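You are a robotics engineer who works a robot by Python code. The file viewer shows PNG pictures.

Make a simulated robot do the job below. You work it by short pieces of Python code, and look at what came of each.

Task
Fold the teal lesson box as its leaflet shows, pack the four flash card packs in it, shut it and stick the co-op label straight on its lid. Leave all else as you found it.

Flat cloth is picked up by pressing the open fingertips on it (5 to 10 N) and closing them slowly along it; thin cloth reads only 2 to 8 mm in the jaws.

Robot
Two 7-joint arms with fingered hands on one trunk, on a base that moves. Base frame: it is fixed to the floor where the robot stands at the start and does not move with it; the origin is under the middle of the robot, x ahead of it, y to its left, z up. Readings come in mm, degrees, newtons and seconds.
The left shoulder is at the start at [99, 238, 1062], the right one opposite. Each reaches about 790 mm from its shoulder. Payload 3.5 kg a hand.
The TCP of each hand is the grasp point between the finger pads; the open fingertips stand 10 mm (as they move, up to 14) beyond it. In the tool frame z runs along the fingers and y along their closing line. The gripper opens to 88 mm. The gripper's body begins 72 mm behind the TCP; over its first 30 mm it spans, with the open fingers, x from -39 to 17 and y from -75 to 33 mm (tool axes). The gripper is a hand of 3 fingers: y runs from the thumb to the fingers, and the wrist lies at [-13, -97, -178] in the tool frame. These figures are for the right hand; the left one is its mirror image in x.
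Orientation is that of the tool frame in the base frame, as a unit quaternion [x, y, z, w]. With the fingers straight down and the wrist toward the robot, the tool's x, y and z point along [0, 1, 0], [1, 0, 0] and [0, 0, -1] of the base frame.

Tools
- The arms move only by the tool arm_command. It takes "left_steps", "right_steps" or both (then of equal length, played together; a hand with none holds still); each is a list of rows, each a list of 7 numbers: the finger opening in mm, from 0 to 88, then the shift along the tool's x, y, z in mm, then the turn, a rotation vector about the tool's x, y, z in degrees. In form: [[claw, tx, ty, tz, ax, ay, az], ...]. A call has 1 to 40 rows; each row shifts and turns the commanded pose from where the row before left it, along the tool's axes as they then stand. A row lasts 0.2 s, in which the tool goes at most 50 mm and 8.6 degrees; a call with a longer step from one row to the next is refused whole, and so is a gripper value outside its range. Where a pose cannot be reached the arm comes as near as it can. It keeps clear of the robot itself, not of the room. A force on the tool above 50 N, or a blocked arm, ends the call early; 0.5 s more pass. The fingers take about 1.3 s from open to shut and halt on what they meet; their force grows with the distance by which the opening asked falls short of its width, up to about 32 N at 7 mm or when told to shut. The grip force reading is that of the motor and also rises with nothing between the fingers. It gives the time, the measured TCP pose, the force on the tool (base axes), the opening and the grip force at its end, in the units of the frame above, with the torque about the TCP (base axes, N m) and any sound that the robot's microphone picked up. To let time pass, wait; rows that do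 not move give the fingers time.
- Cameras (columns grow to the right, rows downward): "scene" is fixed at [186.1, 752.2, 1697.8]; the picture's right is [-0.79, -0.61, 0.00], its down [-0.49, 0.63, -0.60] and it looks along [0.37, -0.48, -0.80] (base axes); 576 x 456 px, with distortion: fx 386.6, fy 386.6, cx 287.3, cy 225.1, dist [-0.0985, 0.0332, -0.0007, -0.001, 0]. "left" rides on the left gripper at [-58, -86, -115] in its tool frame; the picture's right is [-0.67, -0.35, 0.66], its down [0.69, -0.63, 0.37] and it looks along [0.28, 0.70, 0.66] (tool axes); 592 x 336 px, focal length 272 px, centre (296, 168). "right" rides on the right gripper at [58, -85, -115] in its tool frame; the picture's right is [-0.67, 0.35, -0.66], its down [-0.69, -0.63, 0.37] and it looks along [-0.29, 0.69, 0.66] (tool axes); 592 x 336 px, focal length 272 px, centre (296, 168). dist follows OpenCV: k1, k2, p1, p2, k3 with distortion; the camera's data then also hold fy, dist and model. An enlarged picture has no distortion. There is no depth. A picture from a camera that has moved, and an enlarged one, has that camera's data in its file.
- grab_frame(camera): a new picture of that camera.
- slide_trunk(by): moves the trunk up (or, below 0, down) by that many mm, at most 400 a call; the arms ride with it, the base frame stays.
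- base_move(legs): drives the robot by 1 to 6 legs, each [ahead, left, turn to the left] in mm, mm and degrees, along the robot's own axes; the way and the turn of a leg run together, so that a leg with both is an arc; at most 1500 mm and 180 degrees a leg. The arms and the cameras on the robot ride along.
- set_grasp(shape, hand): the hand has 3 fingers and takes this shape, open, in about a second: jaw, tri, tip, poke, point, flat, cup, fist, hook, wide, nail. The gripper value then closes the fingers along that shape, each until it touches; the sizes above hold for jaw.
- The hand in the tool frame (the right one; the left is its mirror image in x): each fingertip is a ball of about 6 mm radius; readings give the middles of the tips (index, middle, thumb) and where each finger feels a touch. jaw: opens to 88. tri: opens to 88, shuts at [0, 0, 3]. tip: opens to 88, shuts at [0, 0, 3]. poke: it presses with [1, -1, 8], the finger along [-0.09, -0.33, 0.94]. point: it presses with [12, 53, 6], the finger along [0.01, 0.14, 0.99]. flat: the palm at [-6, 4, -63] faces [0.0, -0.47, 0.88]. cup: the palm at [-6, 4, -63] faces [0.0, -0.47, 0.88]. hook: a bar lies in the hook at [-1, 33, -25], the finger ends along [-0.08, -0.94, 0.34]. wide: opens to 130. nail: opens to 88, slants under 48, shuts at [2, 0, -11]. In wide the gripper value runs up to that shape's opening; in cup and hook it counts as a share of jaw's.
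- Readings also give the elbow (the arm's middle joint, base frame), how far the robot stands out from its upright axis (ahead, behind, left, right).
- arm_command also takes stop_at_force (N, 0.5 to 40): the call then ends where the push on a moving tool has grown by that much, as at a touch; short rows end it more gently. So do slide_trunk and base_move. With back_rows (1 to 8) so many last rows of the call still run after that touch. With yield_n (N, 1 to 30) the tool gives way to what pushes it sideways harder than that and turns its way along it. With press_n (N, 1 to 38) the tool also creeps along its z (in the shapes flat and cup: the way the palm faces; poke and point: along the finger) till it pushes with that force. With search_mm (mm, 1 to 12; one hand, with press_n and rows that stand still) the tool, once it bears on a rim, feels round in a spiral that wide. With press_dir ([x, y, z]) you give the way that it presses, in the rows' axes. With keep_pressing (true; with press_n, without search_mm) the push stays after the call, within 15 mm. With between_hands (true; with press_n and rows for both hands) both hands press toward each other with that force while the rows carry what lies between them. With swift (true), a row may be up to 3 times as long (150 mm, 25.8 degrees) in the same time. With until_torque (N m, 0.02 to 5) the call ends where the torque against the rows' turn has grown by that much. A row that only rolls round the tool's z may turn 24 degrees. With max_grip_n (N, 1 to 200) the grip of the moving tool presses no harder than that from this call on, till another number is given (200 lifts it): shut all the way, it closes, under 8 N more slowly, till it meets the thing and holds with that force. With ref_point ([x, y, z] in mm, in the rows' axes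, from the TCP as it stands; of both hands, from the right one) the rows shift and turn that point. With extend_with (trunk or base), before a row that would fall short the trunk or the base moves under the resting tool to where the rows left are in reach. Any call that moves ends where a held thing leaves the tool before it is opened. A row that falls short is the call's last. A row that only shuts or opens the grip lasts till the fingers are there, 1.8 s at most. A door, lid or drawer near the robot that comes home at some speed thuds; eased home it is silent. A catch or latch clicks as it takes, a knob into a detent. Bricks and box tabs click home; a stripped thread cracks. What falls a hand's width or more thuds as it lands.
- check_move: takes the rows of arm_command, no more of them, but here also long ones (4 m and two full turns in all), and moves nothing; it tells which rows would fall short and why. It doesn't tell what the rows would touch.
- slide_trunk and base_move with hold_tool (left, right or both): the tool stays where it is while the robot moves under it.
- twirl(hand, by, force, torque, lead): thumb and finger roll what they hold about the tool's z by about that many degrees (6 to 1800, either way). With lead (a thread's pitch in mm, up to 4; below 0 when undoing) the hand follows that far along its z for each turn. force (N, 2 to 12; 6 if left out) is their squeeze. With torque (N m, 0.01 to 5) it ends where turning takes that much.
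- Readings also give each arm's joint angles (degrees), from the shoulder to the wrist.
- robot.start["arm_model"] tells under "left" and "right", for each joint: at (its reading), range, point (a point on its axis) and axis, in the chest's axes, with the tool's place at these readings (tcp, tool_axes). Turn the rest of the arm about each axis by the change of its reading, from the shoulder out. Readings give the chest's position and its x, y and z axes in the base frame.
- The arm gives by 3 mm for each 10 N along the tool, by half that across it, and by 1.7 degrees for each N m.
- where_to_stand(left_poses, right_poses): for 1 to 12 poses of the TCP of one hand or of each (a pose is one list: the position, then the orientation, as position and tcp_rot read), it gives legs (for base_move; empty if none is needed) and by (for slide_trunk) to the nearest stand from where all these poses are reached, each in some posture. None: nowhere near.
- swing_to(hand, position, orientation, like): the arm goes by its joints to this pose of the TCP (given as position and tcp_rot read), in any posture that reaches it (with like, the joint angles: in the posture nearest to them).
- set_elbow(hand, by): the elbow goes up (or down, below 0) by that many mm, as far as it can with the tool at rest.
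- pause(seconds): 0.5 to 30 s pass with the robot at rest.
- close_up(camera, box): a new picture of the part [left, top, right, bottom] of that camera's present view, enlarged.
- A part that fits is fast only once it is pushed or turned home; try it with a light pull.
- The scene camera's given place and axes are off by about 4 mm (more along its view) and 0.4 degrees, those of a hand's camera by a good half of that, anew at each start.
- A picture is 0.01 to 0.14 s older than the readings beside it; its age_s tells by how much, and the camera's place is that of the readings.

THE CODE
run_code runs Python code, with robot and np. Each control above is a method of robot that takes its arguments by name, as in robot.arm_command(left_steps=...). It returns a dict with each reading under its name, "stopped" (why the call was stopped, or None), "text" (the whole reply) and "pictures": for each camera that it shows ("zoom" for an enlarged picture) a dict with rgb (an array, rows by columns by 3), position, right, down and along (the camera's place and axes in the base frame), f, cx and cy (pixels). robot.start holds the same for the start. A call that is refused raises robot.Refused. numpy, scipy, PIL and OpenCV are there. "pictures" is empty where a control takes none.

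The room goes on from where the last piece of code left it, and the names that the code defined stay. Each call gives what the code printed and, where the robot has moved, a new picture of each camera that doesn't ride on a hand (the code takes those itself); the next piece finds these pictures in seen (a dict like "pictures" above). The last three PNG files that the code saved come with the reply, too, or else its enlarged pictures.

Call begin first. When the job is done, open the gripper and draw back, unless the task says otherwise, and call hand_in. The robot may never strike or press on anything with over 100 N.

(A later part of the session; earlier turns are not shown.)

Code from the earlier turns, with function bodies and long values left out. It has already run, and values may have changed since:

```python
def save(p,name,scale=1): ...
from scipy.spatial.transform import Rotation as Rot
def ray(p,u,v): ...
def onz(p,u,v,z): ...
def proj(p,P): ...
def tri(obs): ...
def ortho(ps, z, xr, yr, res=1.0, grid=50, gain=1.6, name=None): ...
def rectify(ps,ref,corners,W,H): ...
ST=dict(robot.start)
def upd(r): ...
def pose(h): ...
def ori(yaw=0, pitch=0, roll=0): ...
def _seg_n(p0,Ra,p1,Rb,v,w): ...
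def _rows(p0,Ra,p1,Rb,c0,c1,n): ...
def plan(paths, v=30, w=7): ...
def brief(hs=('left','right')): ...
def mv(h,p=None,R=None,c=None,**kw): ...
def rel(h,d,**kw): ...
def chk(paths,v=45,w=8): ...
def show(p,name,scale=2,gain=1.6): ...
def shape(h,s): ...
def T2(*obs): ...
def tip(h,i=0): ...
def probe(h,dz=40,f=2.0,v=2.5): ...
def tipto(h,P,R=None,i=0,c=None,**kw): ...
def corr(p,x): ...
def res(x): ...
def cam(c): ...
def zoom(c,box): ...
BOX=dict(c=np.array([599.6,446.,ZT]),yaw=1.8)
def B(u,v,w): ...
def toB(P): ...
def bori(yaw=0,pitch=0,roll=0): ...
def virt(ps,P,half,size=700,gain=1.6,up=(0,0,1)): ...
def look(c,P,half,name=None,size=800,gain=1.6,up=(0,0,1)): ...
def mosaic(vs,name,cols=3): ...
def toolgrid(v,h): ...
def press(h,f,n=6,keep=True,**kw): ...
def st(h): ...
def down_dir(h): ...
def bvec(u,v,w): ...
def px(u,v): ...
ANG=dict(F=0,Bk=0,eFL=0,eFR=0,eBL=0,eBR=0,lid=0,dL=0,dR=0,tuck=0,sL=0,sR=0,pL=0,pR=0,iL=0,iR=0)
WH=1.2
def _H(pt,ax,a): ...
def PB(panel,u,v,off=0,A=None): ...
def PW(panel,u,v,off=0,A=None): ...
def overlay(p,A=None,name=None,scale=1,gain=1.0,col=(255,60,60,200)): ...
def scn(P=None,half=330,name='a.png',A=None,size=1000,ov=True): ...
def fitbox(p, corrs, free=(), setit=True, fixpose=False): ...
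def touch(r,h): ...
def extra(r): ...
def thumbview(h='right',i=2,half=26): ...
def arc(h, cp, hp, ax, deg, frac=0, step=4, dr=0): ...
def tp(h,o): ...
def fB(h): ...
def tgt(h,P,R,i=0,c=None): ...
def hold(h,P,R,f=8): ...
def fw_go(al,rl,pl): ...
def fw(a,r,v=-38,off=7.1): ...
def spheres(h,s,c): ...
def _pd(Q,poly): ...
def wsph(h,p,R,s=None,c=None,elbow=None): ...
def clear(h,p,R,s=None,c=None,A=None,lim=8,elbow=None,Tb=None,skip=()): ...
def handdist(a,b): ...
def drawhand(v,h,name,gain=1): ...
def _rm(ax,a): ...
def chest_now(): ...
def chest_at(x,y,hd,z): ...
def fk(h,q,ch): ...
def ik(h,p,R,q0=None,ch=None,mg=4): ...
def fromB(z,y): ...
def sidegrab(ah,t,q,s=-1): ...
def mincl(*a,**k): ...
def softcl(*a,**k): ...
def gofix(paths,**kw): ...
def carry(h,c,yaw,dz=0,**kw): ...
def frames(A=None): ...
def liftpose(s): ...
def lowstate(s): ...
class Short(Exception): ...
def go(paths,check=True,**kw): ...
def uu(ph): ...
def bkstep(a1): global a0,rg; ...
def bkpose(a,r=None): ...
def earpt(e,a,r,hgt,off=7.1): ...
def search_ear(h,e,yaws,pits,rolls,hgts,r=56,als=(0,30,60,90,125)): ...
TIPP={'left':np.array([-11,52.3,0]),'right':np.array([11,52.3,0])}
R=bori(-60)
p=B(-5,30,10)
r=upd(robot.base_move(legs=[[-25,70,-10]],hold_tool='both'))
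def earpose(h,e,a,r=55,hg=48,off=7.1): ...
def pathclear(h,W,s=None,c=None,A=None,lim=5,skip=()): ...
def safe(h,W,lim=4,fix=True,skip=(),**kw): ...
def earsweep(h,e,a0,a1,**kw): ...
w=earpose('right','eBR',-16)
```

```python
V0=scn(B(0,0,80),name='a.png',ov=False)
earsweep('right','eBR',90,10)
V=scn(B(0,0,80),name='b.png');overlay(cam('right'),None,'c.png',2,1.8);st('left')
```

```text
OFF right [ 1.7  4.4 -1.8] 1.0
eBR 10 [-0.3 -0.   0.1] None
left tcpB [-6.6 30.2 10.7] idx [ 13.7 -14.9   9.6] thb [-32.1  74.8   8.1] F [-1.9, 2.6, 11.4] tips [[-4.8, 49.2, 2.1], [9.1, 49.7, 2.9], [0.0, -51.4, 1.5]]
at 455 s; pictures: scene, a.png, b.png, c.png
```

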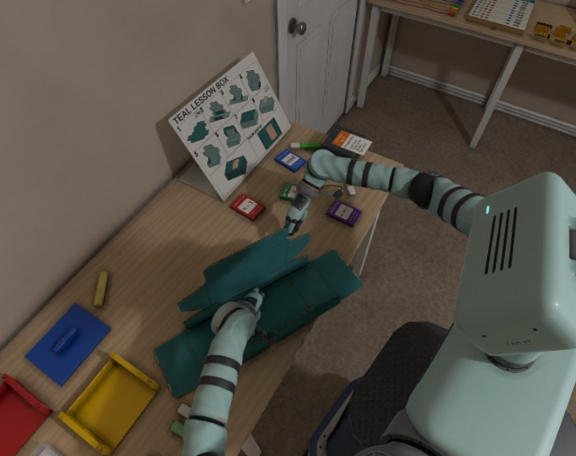

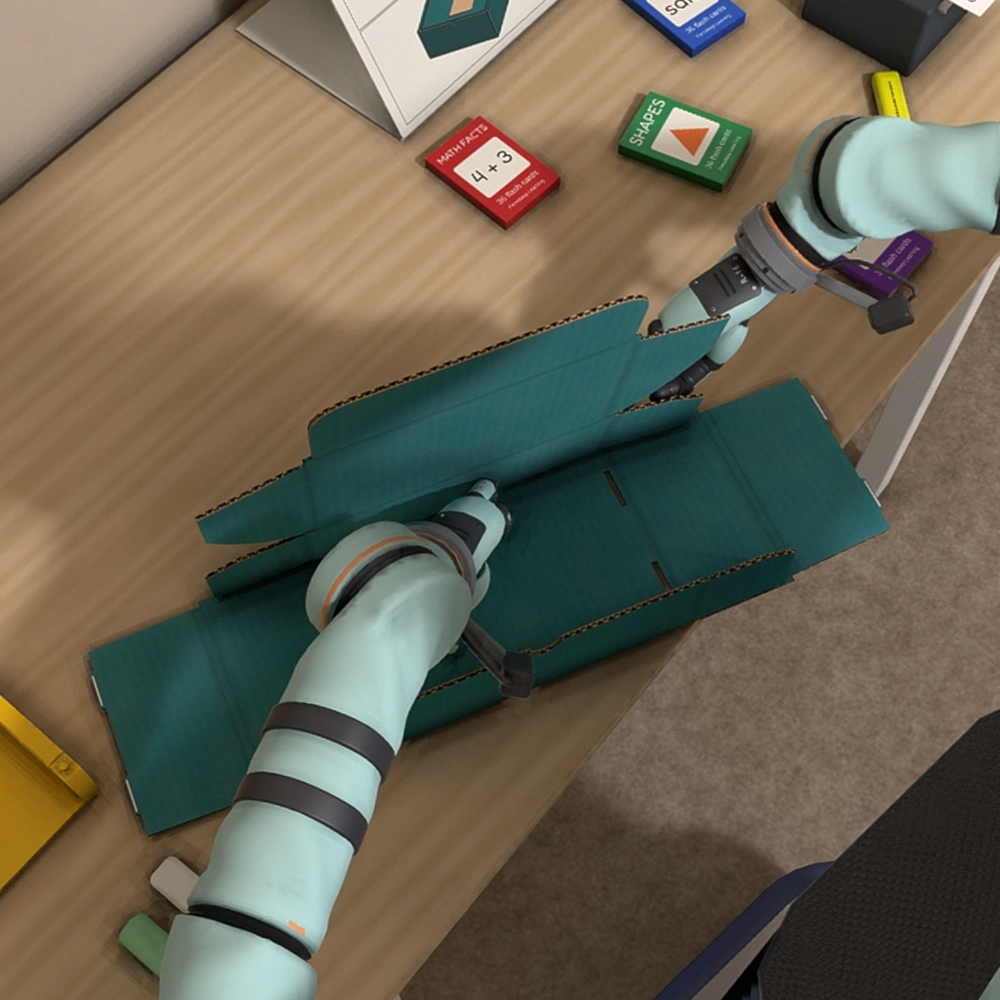

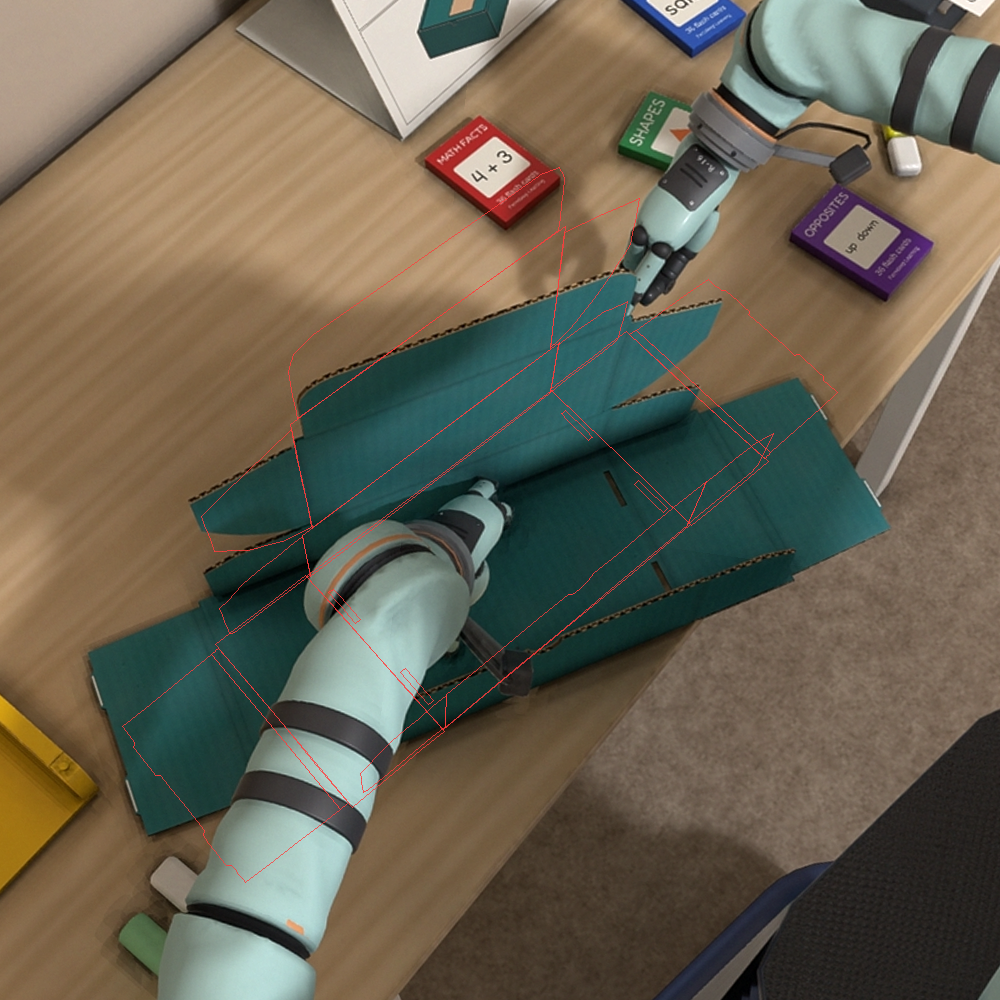

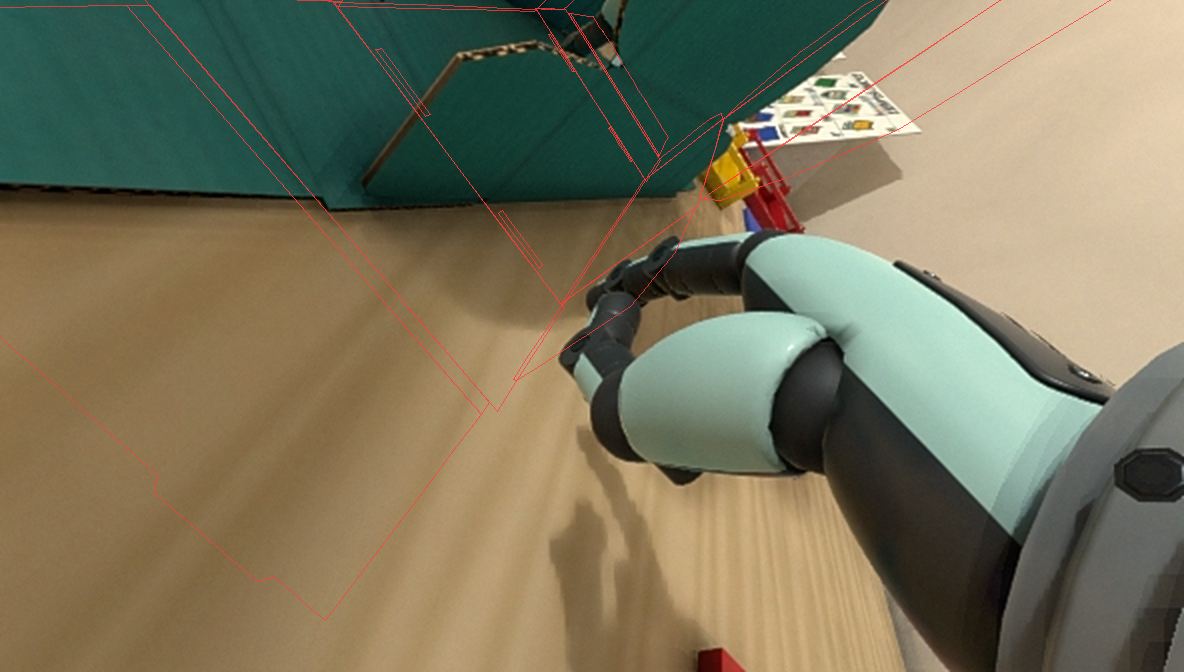

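```python
Rr=cam('right');BOX['yaw']=-18;BOX['c']=BOX['c']+[-25,0,0]
fitbox(V,[('iR',68.5,-275.3,797,378),('iR',-68.5,-275.3,890,527),('iL',68.5,275.3,88,652),('iL',-68.5,275.3,148,834),('base',39.2,-109.5,615,488),('dL',266,172.6,189,502),('dR',266,-172.6,723,298),('eBL',133.2,182.8,204,574),('eBR',133.2,-182.8,699,384),('eFR',-133.2,-182.8,795,548),('lid',296.1,105.3,294,440),('F',-150.6,-11,562,638),(Rr,'eBR',133.2,-182.8,229,28),(Rr,'eBR',81.3,-182.8,181,93),(Rr,'sR',75.3,-193.8,164,104.5)],free=('Bk','lid','F','eBR'))
overlay(V,None,'a.png');overlay(Rr,None,'b.png',2,1.8)
```

```text
pose [482.3 475.  760.3] -19.97 {'Bk': np.float64(99.4), 'lid': np.float64(-2.1), 'F': np.float64(86.7), 'eBR': np.float64(0.1)} res [-0.2 -1.4 -0.1 -0.5  0.4 -0.4  0.6  0.1 -0.2 -1.3  0.6 -1.4  0.4  1.3  0.5 -0.1  0.3 -0.1  0.7  0.3  1.2 -0.8  0.4 -0.7  2.  -1.3  2.8 -2.   2.9 -3.2]
at 455 s; pictures: a.png, b.png
```

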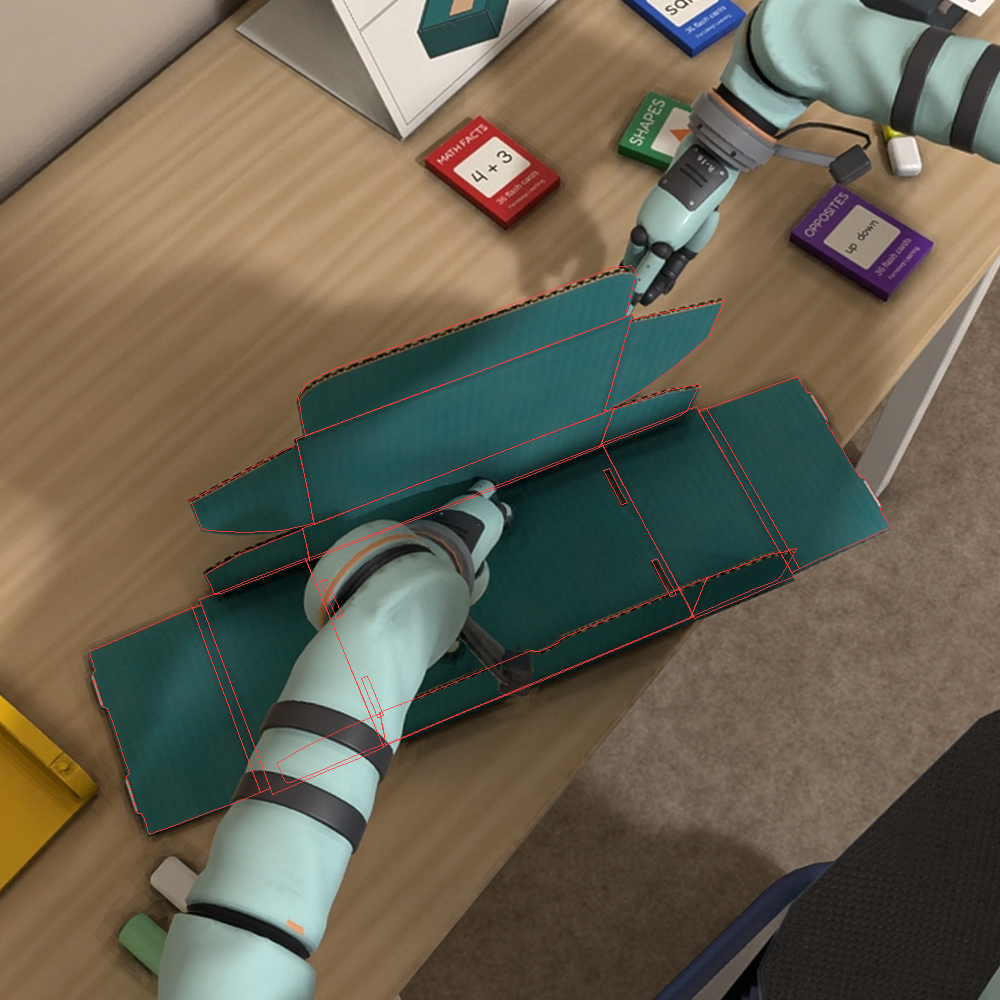

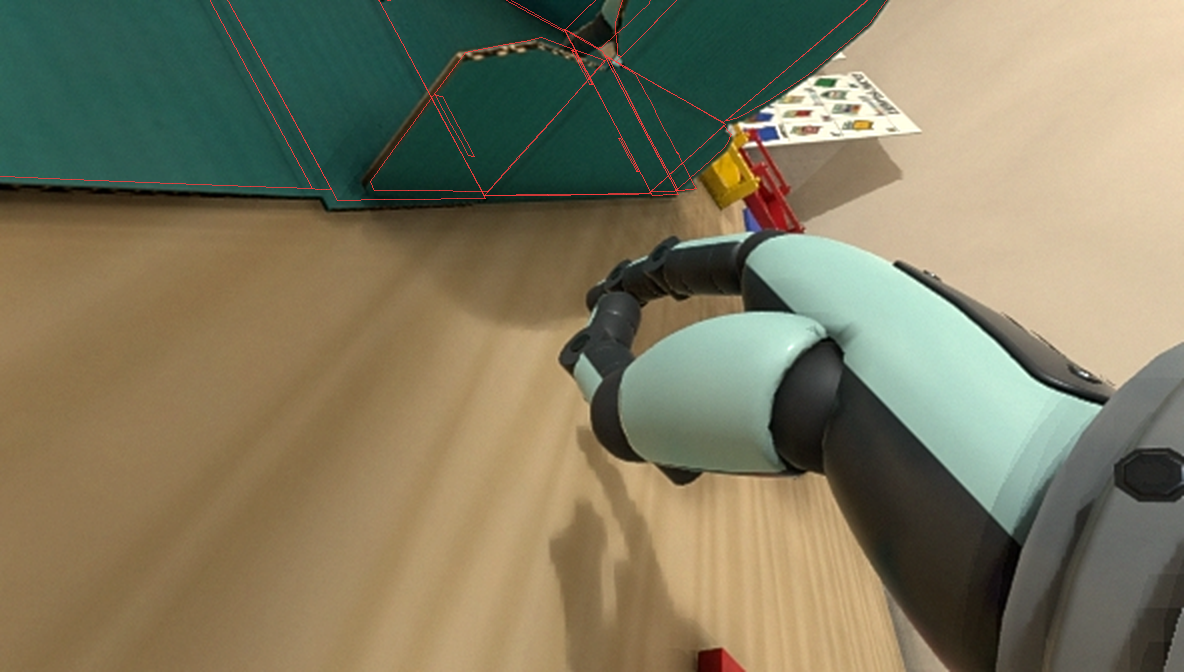

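```python
st('left')
Rp=bori(40,15)
def bwpose(a,v=-80,r=55): return (PW('Bk',74.2+r,v,7.1,{'Bk':a})-Rp.apply(TIPP['right']),Rp)
p,R=pose('right')
W=[(p+bvec(0,-50,70),R),(B(-10,-260,150),bori(55,12)),(bwpose(115)[0]+[0,0,60],Rp),bwpose(115)]
print(pathclear('right',W,lim=10),handdist(('left',*pose('left')),('right',*bwpose(115))),clear('right',*bwpose(76),A={'Bk':76},lim=6));print(chk({'right':W+[bwpose(76)]}))
```

```text
left tcpB [10.6 13.7 10.7] idx [ 43.6 -23.2   9.6] thb [-27.2  48.4   8.1] F [-1.9, 2.6, 11.4] tips [[-4.8, 49.2, 2.1], [9.1, 49.7, 2.9], [0.0, -51.4, 1.5]]
[(5.9, 'idxT', 'lid'), (6.5, 'idxD', 'lid'), (7.0, 'idxM', 'lid')] (49.6, 'idxM', 'idxT') [(0.0, 'idxT', 'Bk'), (2.2, 'idxD', 'Bk'), (4.5, 'idxM', 'Bk')]
every row is in reach
right fingertips at the last pose, as now bent (base frame): [[529.0, 373.0, 817.0], [472.0, 331.0, 848.0], [499.0, 365.0, 832.0]]
at 455 s; pictures: scene
```

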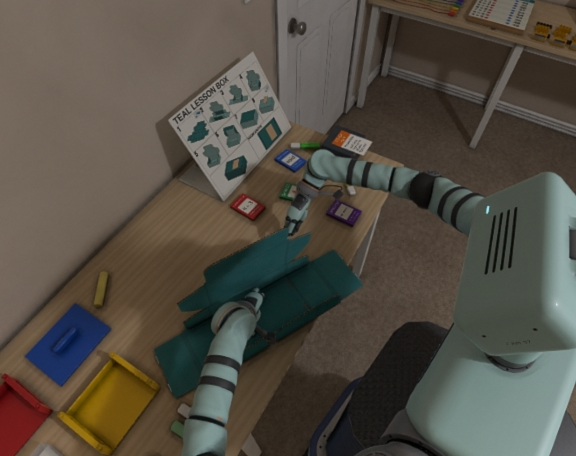

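```python
gofix({'right':W},v=20)
for a1,a2 in((115,90),(90,72)):
    r=go({'right':[bwpose(a) for a in np.linspace(a1,a2,6)[1:]]},v=4,hold=2,quiet=True);print(a2,fB('right'),touch(r,'right'))
go({'right':[bwpose(a) for a in np.linspace(72,112,8)[1:]]},v=4,quiet=True)
ANG.update(Bk=87,lid=-1,eBR=0)
V=scn(B(0,0,80),name='a.png')
for e in('eBR',):
    q=None
    for a in (-14,0,45,100,130):
        w=earpose('right',e,a,hg=15);q,er,E=ik('right',*w,q)
        print(e,a,clear('right',*w,'point',0,{e:max(a,0)},lim=8,elbow=E,skip=(('idxT',e),('idxD',e))),np.round(q),round(er,1),np.round(E),handdist(('left',*pose('left')),('right',*w)))
```

```text
right [454.1 357.1 793.5] y [0.91, 0.33, 0.26] z [0.25, 0.08, -0.96] F [0.4, 0.0, -0.4] w 80.2 g 0.1 J [26, 34, -44, 121, 24, -77, 65] E [170, 61, 890]
90 [-0.9  0.2  0.4] right_touch: [[8.3, 56.5, 3.5], -, -]
72 [-0.7 -0.   0.1] right_touch: [[8.5, 57.8, 4.1], -, -]
eBR -14 [] [ 29.  35. -14.  85. 102. -80. -46.] 0.1 [191.  50. 908.] (138.0, 'idxT', 'idxT')
eBR 0 [(-3.1, 'idxM', 'eBR'), (-3.1, 'idxP', 'eBR')] [ 27.  35. -14.  89. 101. -80. -45.] 0.0 [179.  45. 905.] (137.5, 'idxT', 'idxT')
eBR 45 [(2.5, 'idxM', 'eBR'), (8.0, 'idxP', 'eBR')] [ 20.  35. -15. 101.  93. -76. -27.] 0.0 [143.  42. 892.] (122.0, 'idxT', 'idxT')
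eBR 100 [(3.6, 'idxM', 'eBR')] [ 13.  22. -15. 113.  65. -76.  -4.] 0.0 [107. 100. 853.] (79.3, 'idxD', 'idxT')
eBR 130 [(3.4, 'idxM', 'eBR')] [ 12.  13. -17. 114.  49. -77.   5.] 0.0 [101. 145. 840.] (50.6, 'idxD', 'idxT')
at 470 s; pictures: scene, a.png
```

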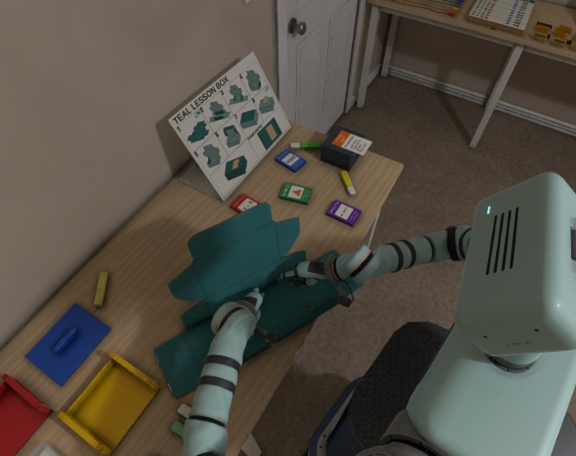

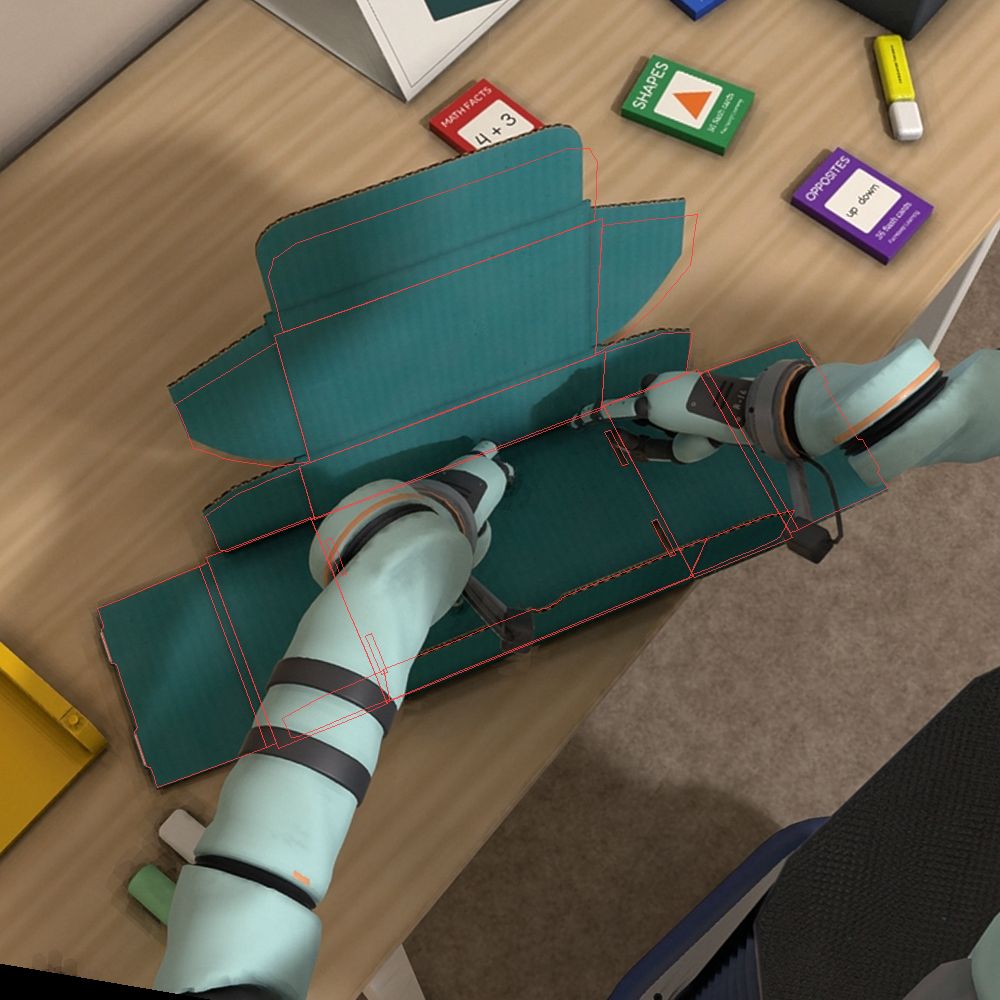

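```python
ANG.update(Bk=84,lid=-2)
def earpose(h,e,a,r=56,hg=15,off=7.1):
    sg=1 if h=='right' else -1
    yaw=np.interp(a,[0,60,130],[95,83,62]) if e[1]=='B' else np.interp(a,[0,60,130],[45,62,85])
    R=bori(sg*yaw,8 if e[1]=='B' else np.interp(a,[0,130],[3,8]),-sg*np.interp(a,[0,40],[6,0]) if e[1]=='F' else sg*np.interp(a,[0,50],[10,0]));return (earpt(e,a,r,hg,off)-R.apply(TIPP[h]),R)
def earsweep(h,e,a0,a1,sf=4,**kw):
    n=max(2,int(abs(a1-a0)/5));r=go({h:[earpose(h,e,a,**kw) for a in np.linspace(a0,a1,n+1)[1:]]},v=5,quiet=True,stop_at_force=sf);r2=upd(robot.pause(seconds=0.5));print(e,a1,fB(h),touch(r2,h))
    if r['stopped']: raise Short('force stop')
w=earpose('right','eBR',-14);print(clear('right',*earpose('right','eBR',0),lim=5))
p,R=pose('right')
safe('right',[(p+bvec(-5,-20,70),R),(B(20,-250,140),bori(60,12)),(w[0]+bvec(0,-55,60),w[1]),(w[0]+bvec(0,-45,0),w[1]),w],v=20)
earsweep('right','eBR',-14,15);earsweep('right','eBR',15,40)
overlay(cam('right'),{'eBR':35,'Bk':88},'b.png',2,1.8)
```

```text
[(-0.0, 'idxT', 'eBR'), (0.9, 'idxD', 'eBR'), (1.9, 'idxM', 'eBR'), (4.5, 'idxP', 'eBR')]
right [511.7 235.2 766. ] y [0.27, 0.95, 0.14] z [-0.13, 0.18, -0.97] F [-0.2, 0.0, 0.8] w 80.3 g 0.1 J [44, 46, -39, 73, 124, -78, -39] E [248, 19, 973]
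eBR 15 [ 1.3  0.2 -0.1] right_touch: [[17.1, 56.1, 3.2], -, -]
eBR 40 [ 1.2 -0.6 -0.5] right_touch: [[15.6, 57.1, 3.3], -, -]
at 483 s; pictures: scene, b.png
```

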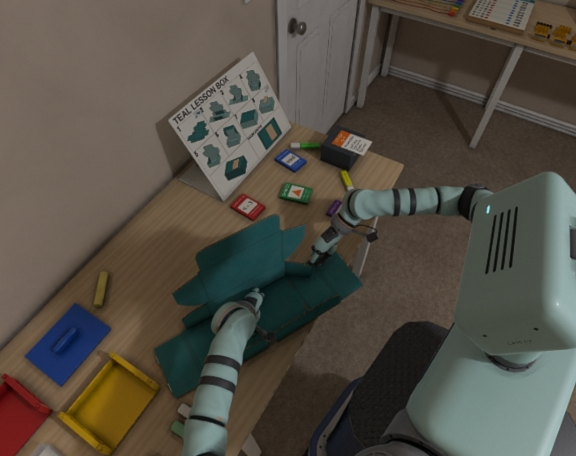

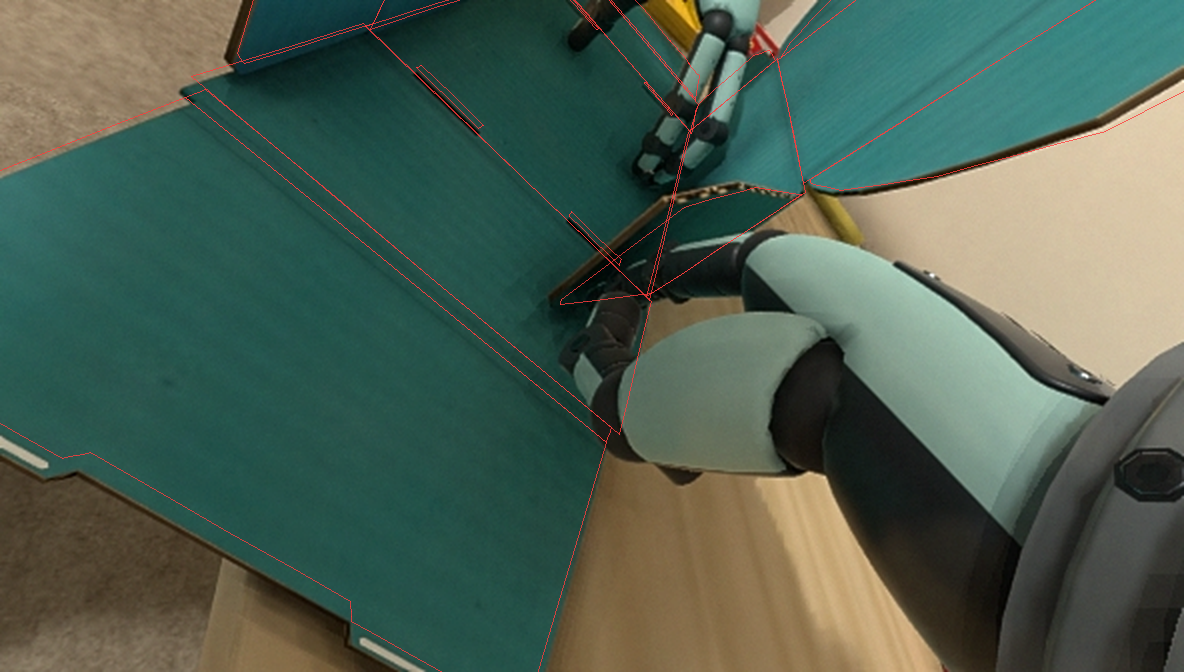

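```python
ANG['Bk']=88
earsweep('right','eBR',40,85);earsweep('right','eBR',85,124)
earsweep('right','eBR',124,70)
ANG['eBR']=90
overlay(cam('right'),None,'b.png',2,1.8);overlay(cam('left'),None,'c.png',2,1.8);V=scn(B(0,-60,40),200)
```

```text
eBR 85 [ 0.5 -0.8 -0.1] right_touch: [[15.7, 56.2, 5.5], -, -]
eBR 124 [-0.4 -0.9 -0.1] right_touch: [[8.5, 60.5, 3.2], -, -]
eBR 70 [ 0.1  0.1 -0.1] None
at 500 s; pictures: scene, b.png, c.png, a.png
```

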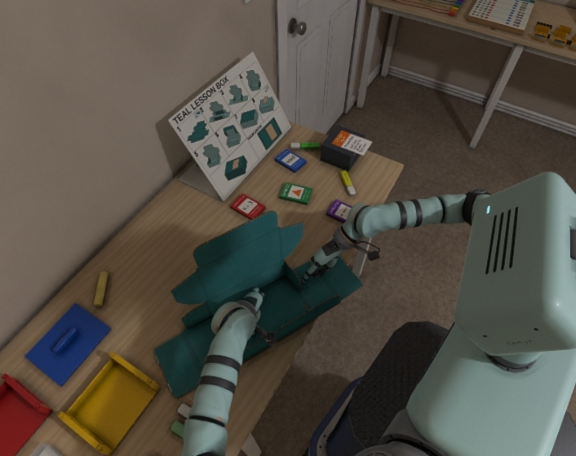

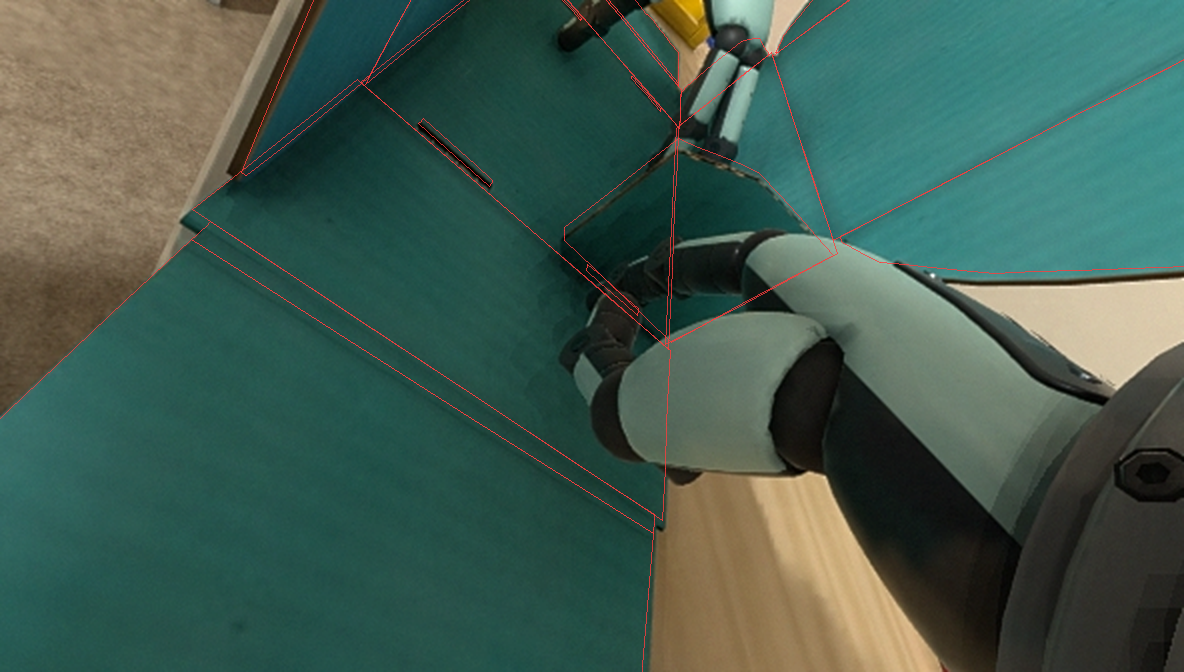

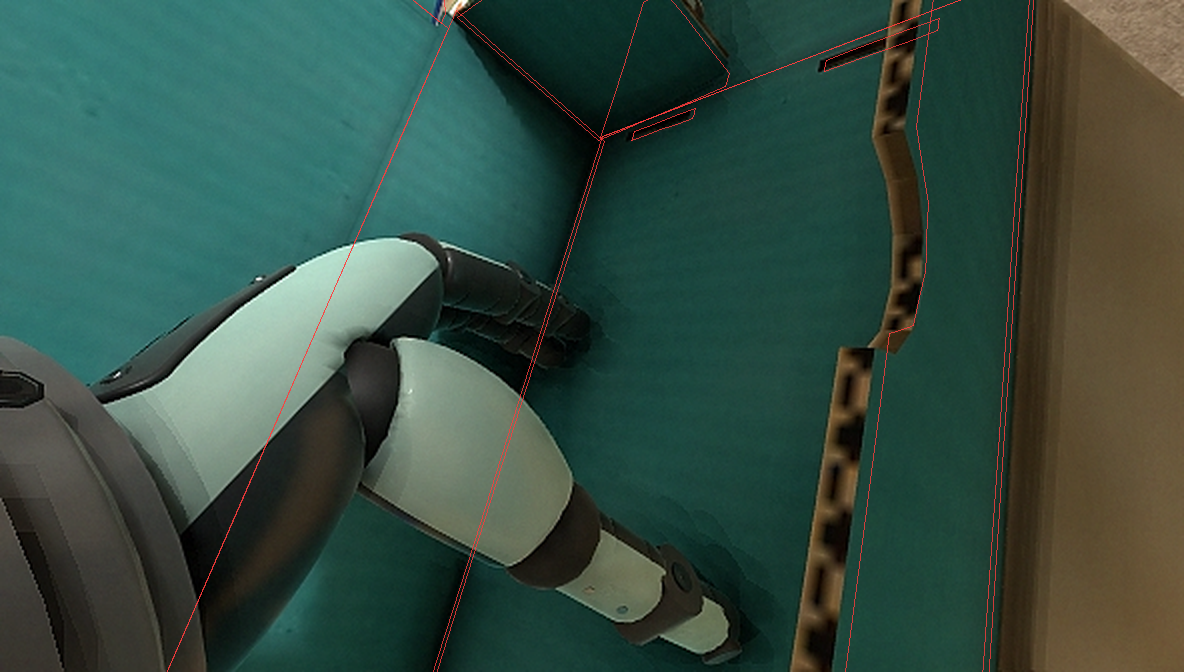

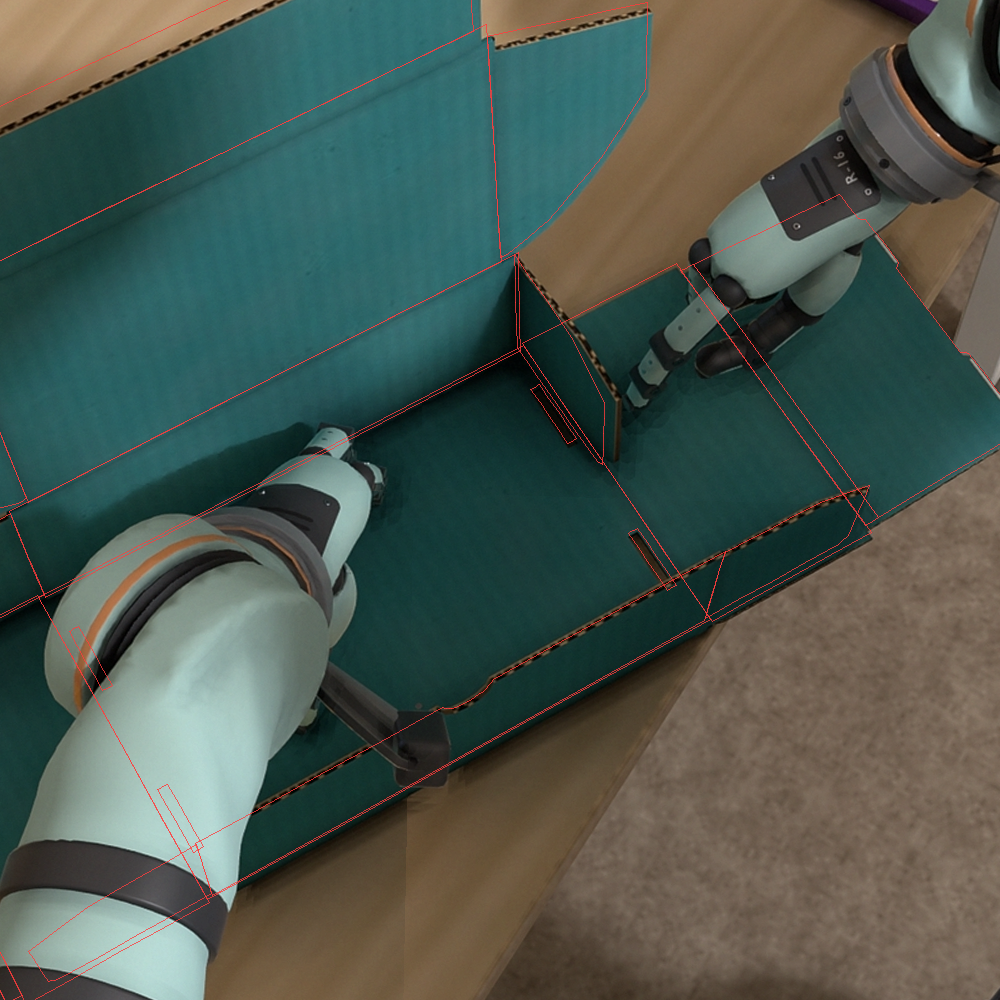

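```python
earsweep('right','eBR',70,130);earsweep('right','eBR',130,70)
p,R=pose('right');safe('right',[(p+bvec(0,-30,30),R),(p+bvec(0,-40,110),R)],v=20)
V=scn(B(0,-60,40),200)
q=None
for a in (-14,0,45,100,130):
    e='eFR';w=earpose('right',e,a);q,er,E=ik('right',*w,q)
    print(e,a,clear('right',*w,'point',0,{e:max(a,0)},lim=8,elbow=E,skip=(('idxT',e),('idxD',e))),np.round(q),round(er,1),np.round(E),handdist(('left',*pose('left')),('right',*w)))
w=earpose('right','eFR',-14)
W=[(w[0]+[0,0,100],w[1]),w]
print(chk({'right':W+[earpose('right','eFR',a) for a in (20,60,100,130)]}))
```

```text
eBR 130 [-0.4 -0.6  0.3] right_touch: [[8.9, 59.3, 2.9], -, -]
eBR 70 [-0.1  0.4 -0.1] None
right [425.5 246.1 882.2] y [0.5, 0.86, 0.14] z [0.07, 0.12, -0.99] F [0.7, 0.5, 0.2] w 80.7 g 0.1 J [33, 71, -32, 124, 95, -56, 2] E [167, -65, 1045]
eFR -14 [] [-29. -19. -21. 140.  19. -84. -14.] 1.2 [-83. 321. 888.] (186.9, 'idxM', 'idxT')
eFR 0 [(0.7, 'idxM', 'eFR'), (4.2, 'idxP', 'eFR')] [-26. -19. -18. 140.  21. -87. -13.] 0.0 [-69. 317. 880.] (180.6, 'idxM', 'idxT')
eFR 45 [(1.4, 'idxM', 'eFR'), (6.5, 'idxP', 'eFR')] [  -6.  -12.   -1.  131.   50. -105.   -9.] 0.0 [ 11. 265. 840.] (146.7, 'idxD', 'idxT')
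eFR 100 [(2.8, 'idxM', 'eFR')] [   9.   -7.    1.  118.   64. -110.  -14.] 0.0 [ 82. 238. 833.] (95.3, 'idxD', 'idxT')
eFR 130 [(3.0, 'idxM', 'eFR')] [  13.   -6.   -1.  112.   70. -112.  -18.] 0.0 [107. 235. 836.] (80.4, 'idxM', 'idxT')
right hand would fall short: row 3, 4, 5 (row 3: joint 4 at its end (1 is at the shoulder); short by 19.0 mm and 4.0 degrees; another posture of the arm reaches the last pose; with extend_with the robot looks for a place from which the rows are in reach)
right fingertips at the last pose, as now bent (base frame): [[425.0, 408.0, 779.0], [417.0, 342.0, 819.0], [410.0, 383.0, 798.0]]
at 514 s; pictures: scene, a.png
```

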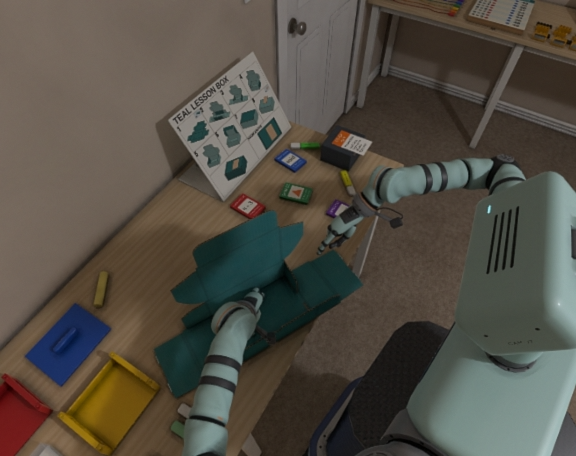

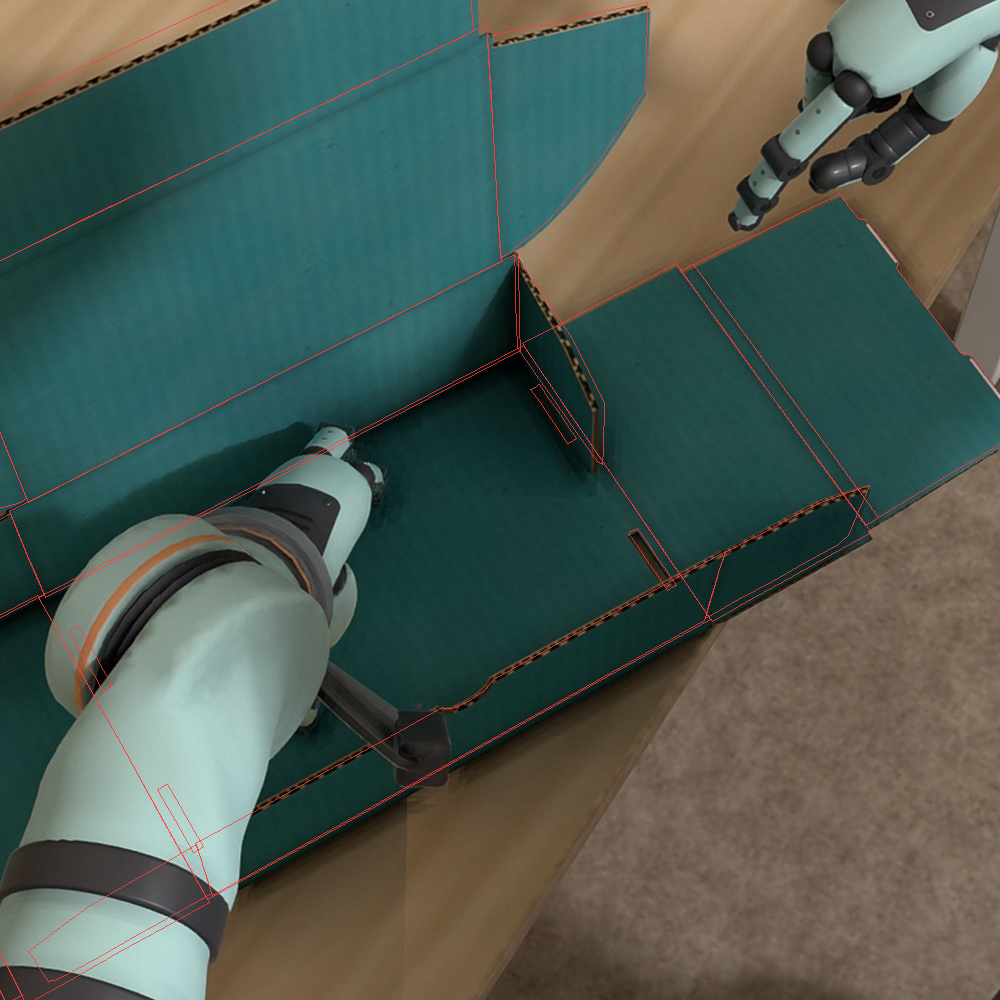

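```python
ANG.update(eBR=93.5,Bk=89,lid=-2)
def lift(h,dz=100,**kw): return go({h:[(pose(h)[0]+[0,0,dz],)]},v=12,quiet=True,**kw)
lift('left',15);safe('left',[(B(0,15,115),bori(-40))],v=12)
def pinchF(h,v,w=45,pt=0,f=18):
    R=bori(0,pt);p=PW('F',-74.2-w+WH,v)
    safe(h,[(p+[0,0,75],R,34)],v=20);gofix({h:[(p,R)]},v=15)
    r=mv(h,c=0,max_grip_n=f,hold=3,quiet=True); print(touch(r,h))
def unpinch(h,dz=65):
    mv(h,c=34,quiet=True,hold=2);p,R=pose(h);go({h:[(p-R.apply([0,0,dz]),)]},v=15,quiet=True)
pinchF('left',25)
carry('left',(545,450),0,dz=1.5,v=5,w=1.5)
V=scn(B(0,0,80))
```

```text
OFF left [-1.   3.1 -4.2] 1.0
left [488.2 488.7 874.1] y [0.5, -0.87, 0.0] z [0.0, 0.0, -1.0] F [-1.5, -0.4, -0.4] w 85.2 g 0.0 J [62, 49, -56, 110, 82, -69, 31] E [324, 840, 1040]
left [417.8 524.8 882. ] y [0.94, -0.34, 0.0] z [0.0, -0.0, -1.0] F [0.7, 0.3, 0.5] w 33.6 g 0.0 J [58, 52, -60, 136, 66, -104, 103] E [309, 854, 1028]
left [418.6 524.4 804.4] y [0.94, -0.35, -0.0] z [-0.0, 0.0, -1.0] F [0.1, 0.2, -0.4] w 33.6 g 0.0 J [49, 48, -64, 128, 49, -93, 96] E [283, 855, 988]
left_touch: [[-6.4, 0.9, 4.1], [8.8, 0.6, 2.7], [-1.1, -3.0, 2.5]]
left [467.2 474.9 804.9] y [1.0, -0.01, -0.01] z [-0.01, -0.0, -1.0] F [-0.1, -0.1, 0.6] w 0.0 g 17.1 J [53, 31, -61, 112, 55, -114, 116] E [313, 769, 957]
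at 528 s; pictures: scene, a.png
```

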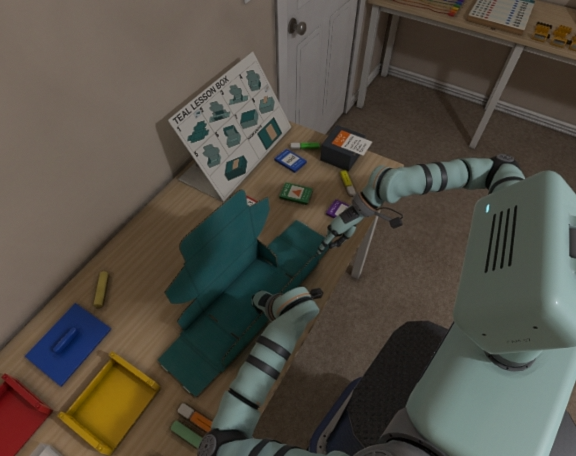

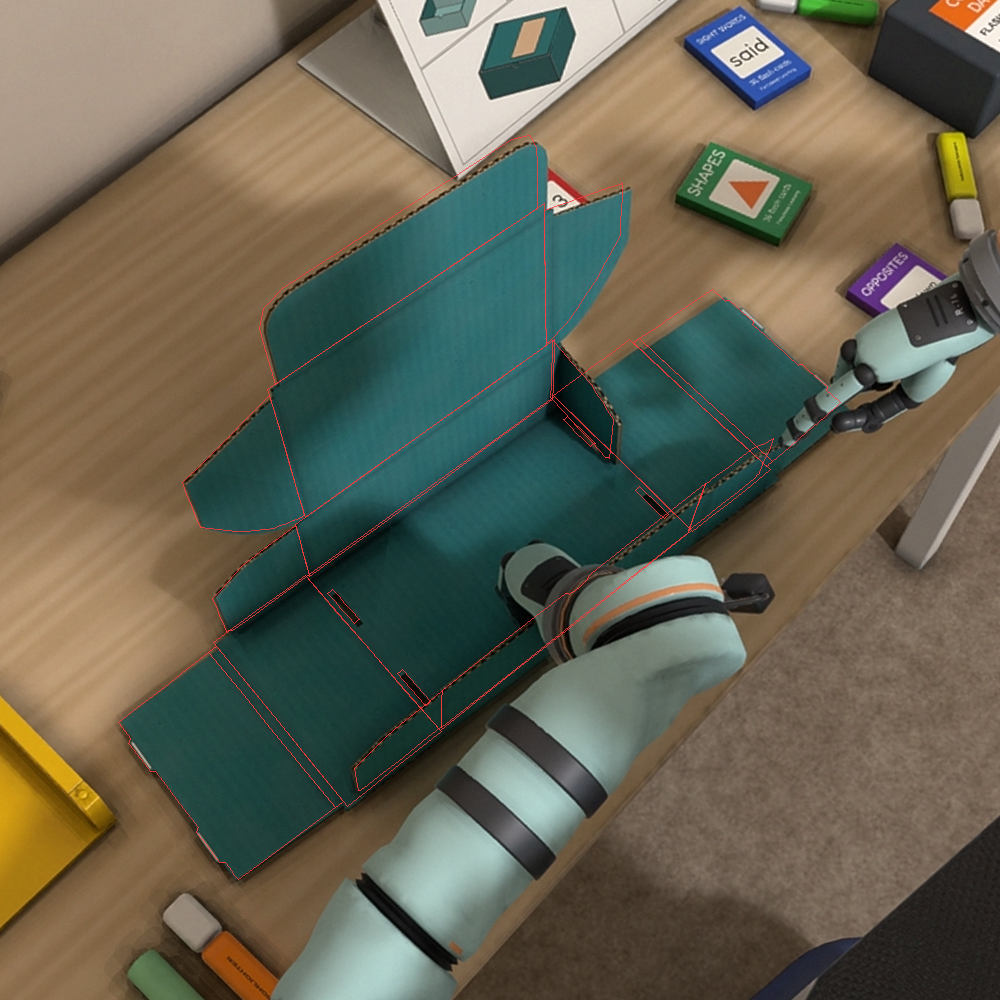

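```python
rel('left',[0,0,-1.5],quiet=True);unpinch('left')
safe('left',[(B(-5,35,115),bori(-55),88)],v=20)
hold('left',B(-5,35,0),bori(-55),12)
V=scn(B(0,0,80))
```

```text
left [539.  485.7 875.8] y [0.58, -0.82, 0.01] z [0.0, -0.01, -1.0] F [0.5, 1.0, 0.1] w 78.8 g 0.0 J [61, 42, -49, 99, 82, -74, 28] E [331, 810, 1017]
STOPPED stopped in row 6 (left hand): the force on the tool changed by as much as was asked; the c
left [540.2 485.7 770.5] y [0.58, -0.82, 0.02] z [0.01, -0.01, -1.0] F [-1.7, 2.3, 12.6] w 79.0 g 0.0 J [52, 36, -52, 89, 71, -61, 17] E [306, 793, 966]
at 538 s; pictures: scene, a.png
```

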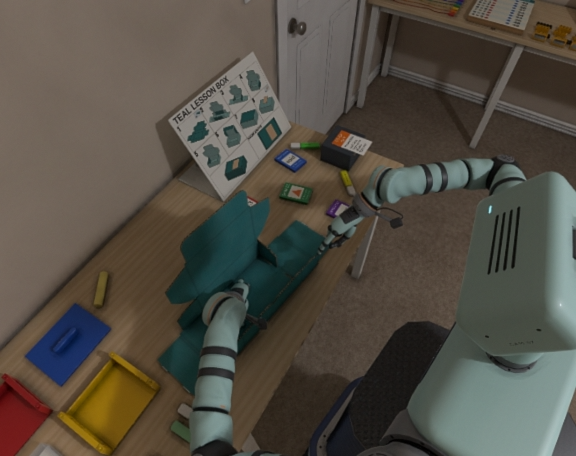

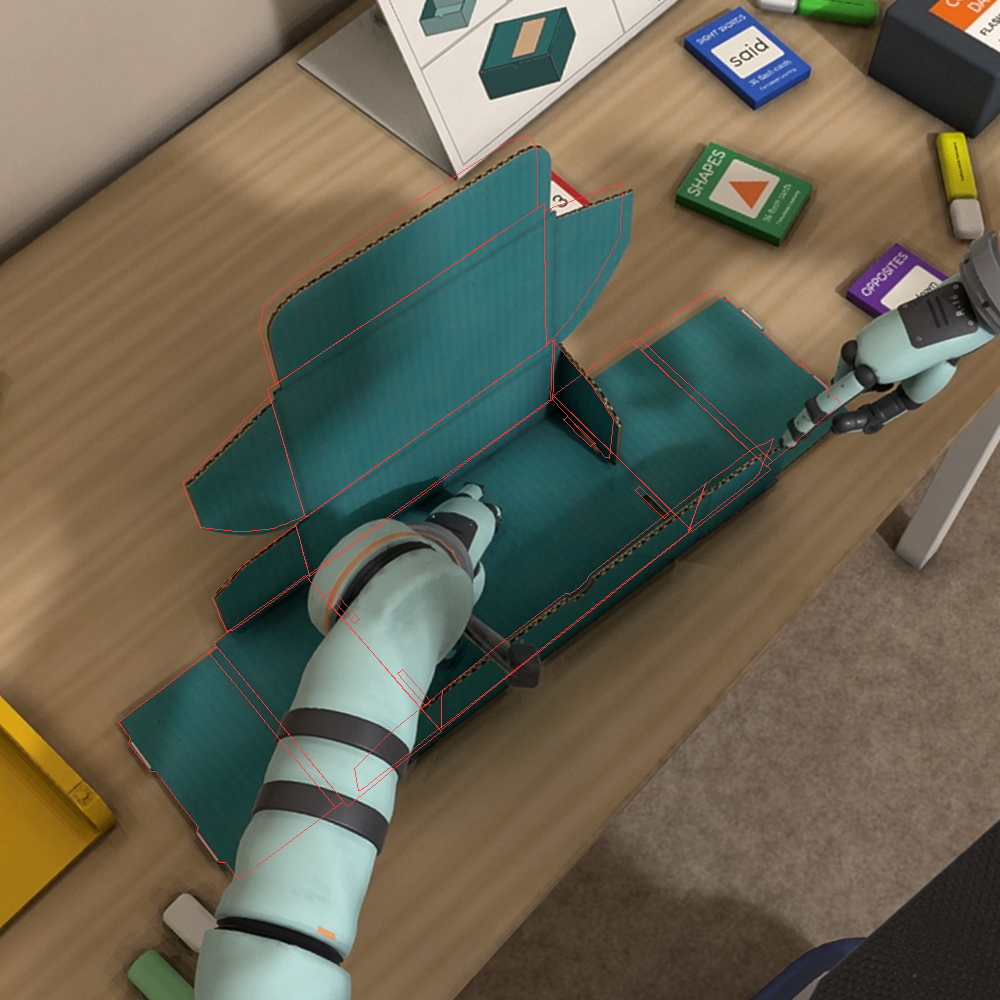

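```python
fitbox(V,[('iR',68.5,-275.3,721,297),('iL',68.5,275.3,119,724),('dL',266,172.6,186,485),('dR',266,-172.6,634,191),('eBL',133.2,182.8,214,599),('eBR',133.2,-182.8,620,426),('eBR',81.3,-182.8,615,460),('lid',296.1,105.3,273,392),('F',-150.6,-11,593,582),('F',-150.6,11,569,601),('sR',-75.3,-193.8,778,479),('sL',75.3,193.8,214,643)],free=('Bk','lid','F','eBR'))
w=earpose('right','eFR',-14)
safe('right',[(w[0]+[0,0,95],w[1]),w],v=15)
earsweep('right','eFR',-14,40);ANG['F']=89;earsweep('right','eFR',40,126);earsweep('right','eFR',126,70)
ANG['eFR']=90
p,R=pose('right');safe('right',[(p+bvec(0,-30,30),R),(p+bvec(0,-50,110),R)],v=20)
V=scn(B(0,-60,40),200)
```

```text
pose [539.8 450.9 760.3] -1.01 {'Bk': np.float64(88.5), 'lid': np.float64(-0.6), 'F': np.float64(86.3), 'eBR': np.float64(92.5)} res [ 0.4 -0.1 -0.2 -1.2 -0.3  0.3 -0.9 -0.2  0.2 -0.2 -0.  -1.1  0.8  2.4  0.1  0.9  1.  -0.6 -0.3 -0.1 -1.3  0.   0.6  0.2]
right [412.1 242.1 772.3] y [0.71, 0.7, 0.05] z [0.11, -0.04, -0.99] F [0.0, -0.5, -0.9] w 80.7 g 0.0 J [23, 60, -40, 124, 54, -57, 28] E [143, -40, 977]
eFR 40 [-0.8 -0.6 -0.1] right_touch: [[9.0, 59.1, -1.1], -, -]
eFR 126 [ 0.7 -0.8  0.2] right_touch: [[15.1, 57.4, 3.8], -, -]
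eFR 70 [ 0.   0.1 -0. ] None
right [500.6 210.3 882.1] y [0.43, 0.9, 0.1] z [0.05, 0.09, -0.99] F [0.6, -0.3, -0.5] w 0.0 g 0.0 J [46, 68, -41, 102, 115, -61, -19] E [214, -47, 1061]
at 562 s; pictures: scene, a.png
```

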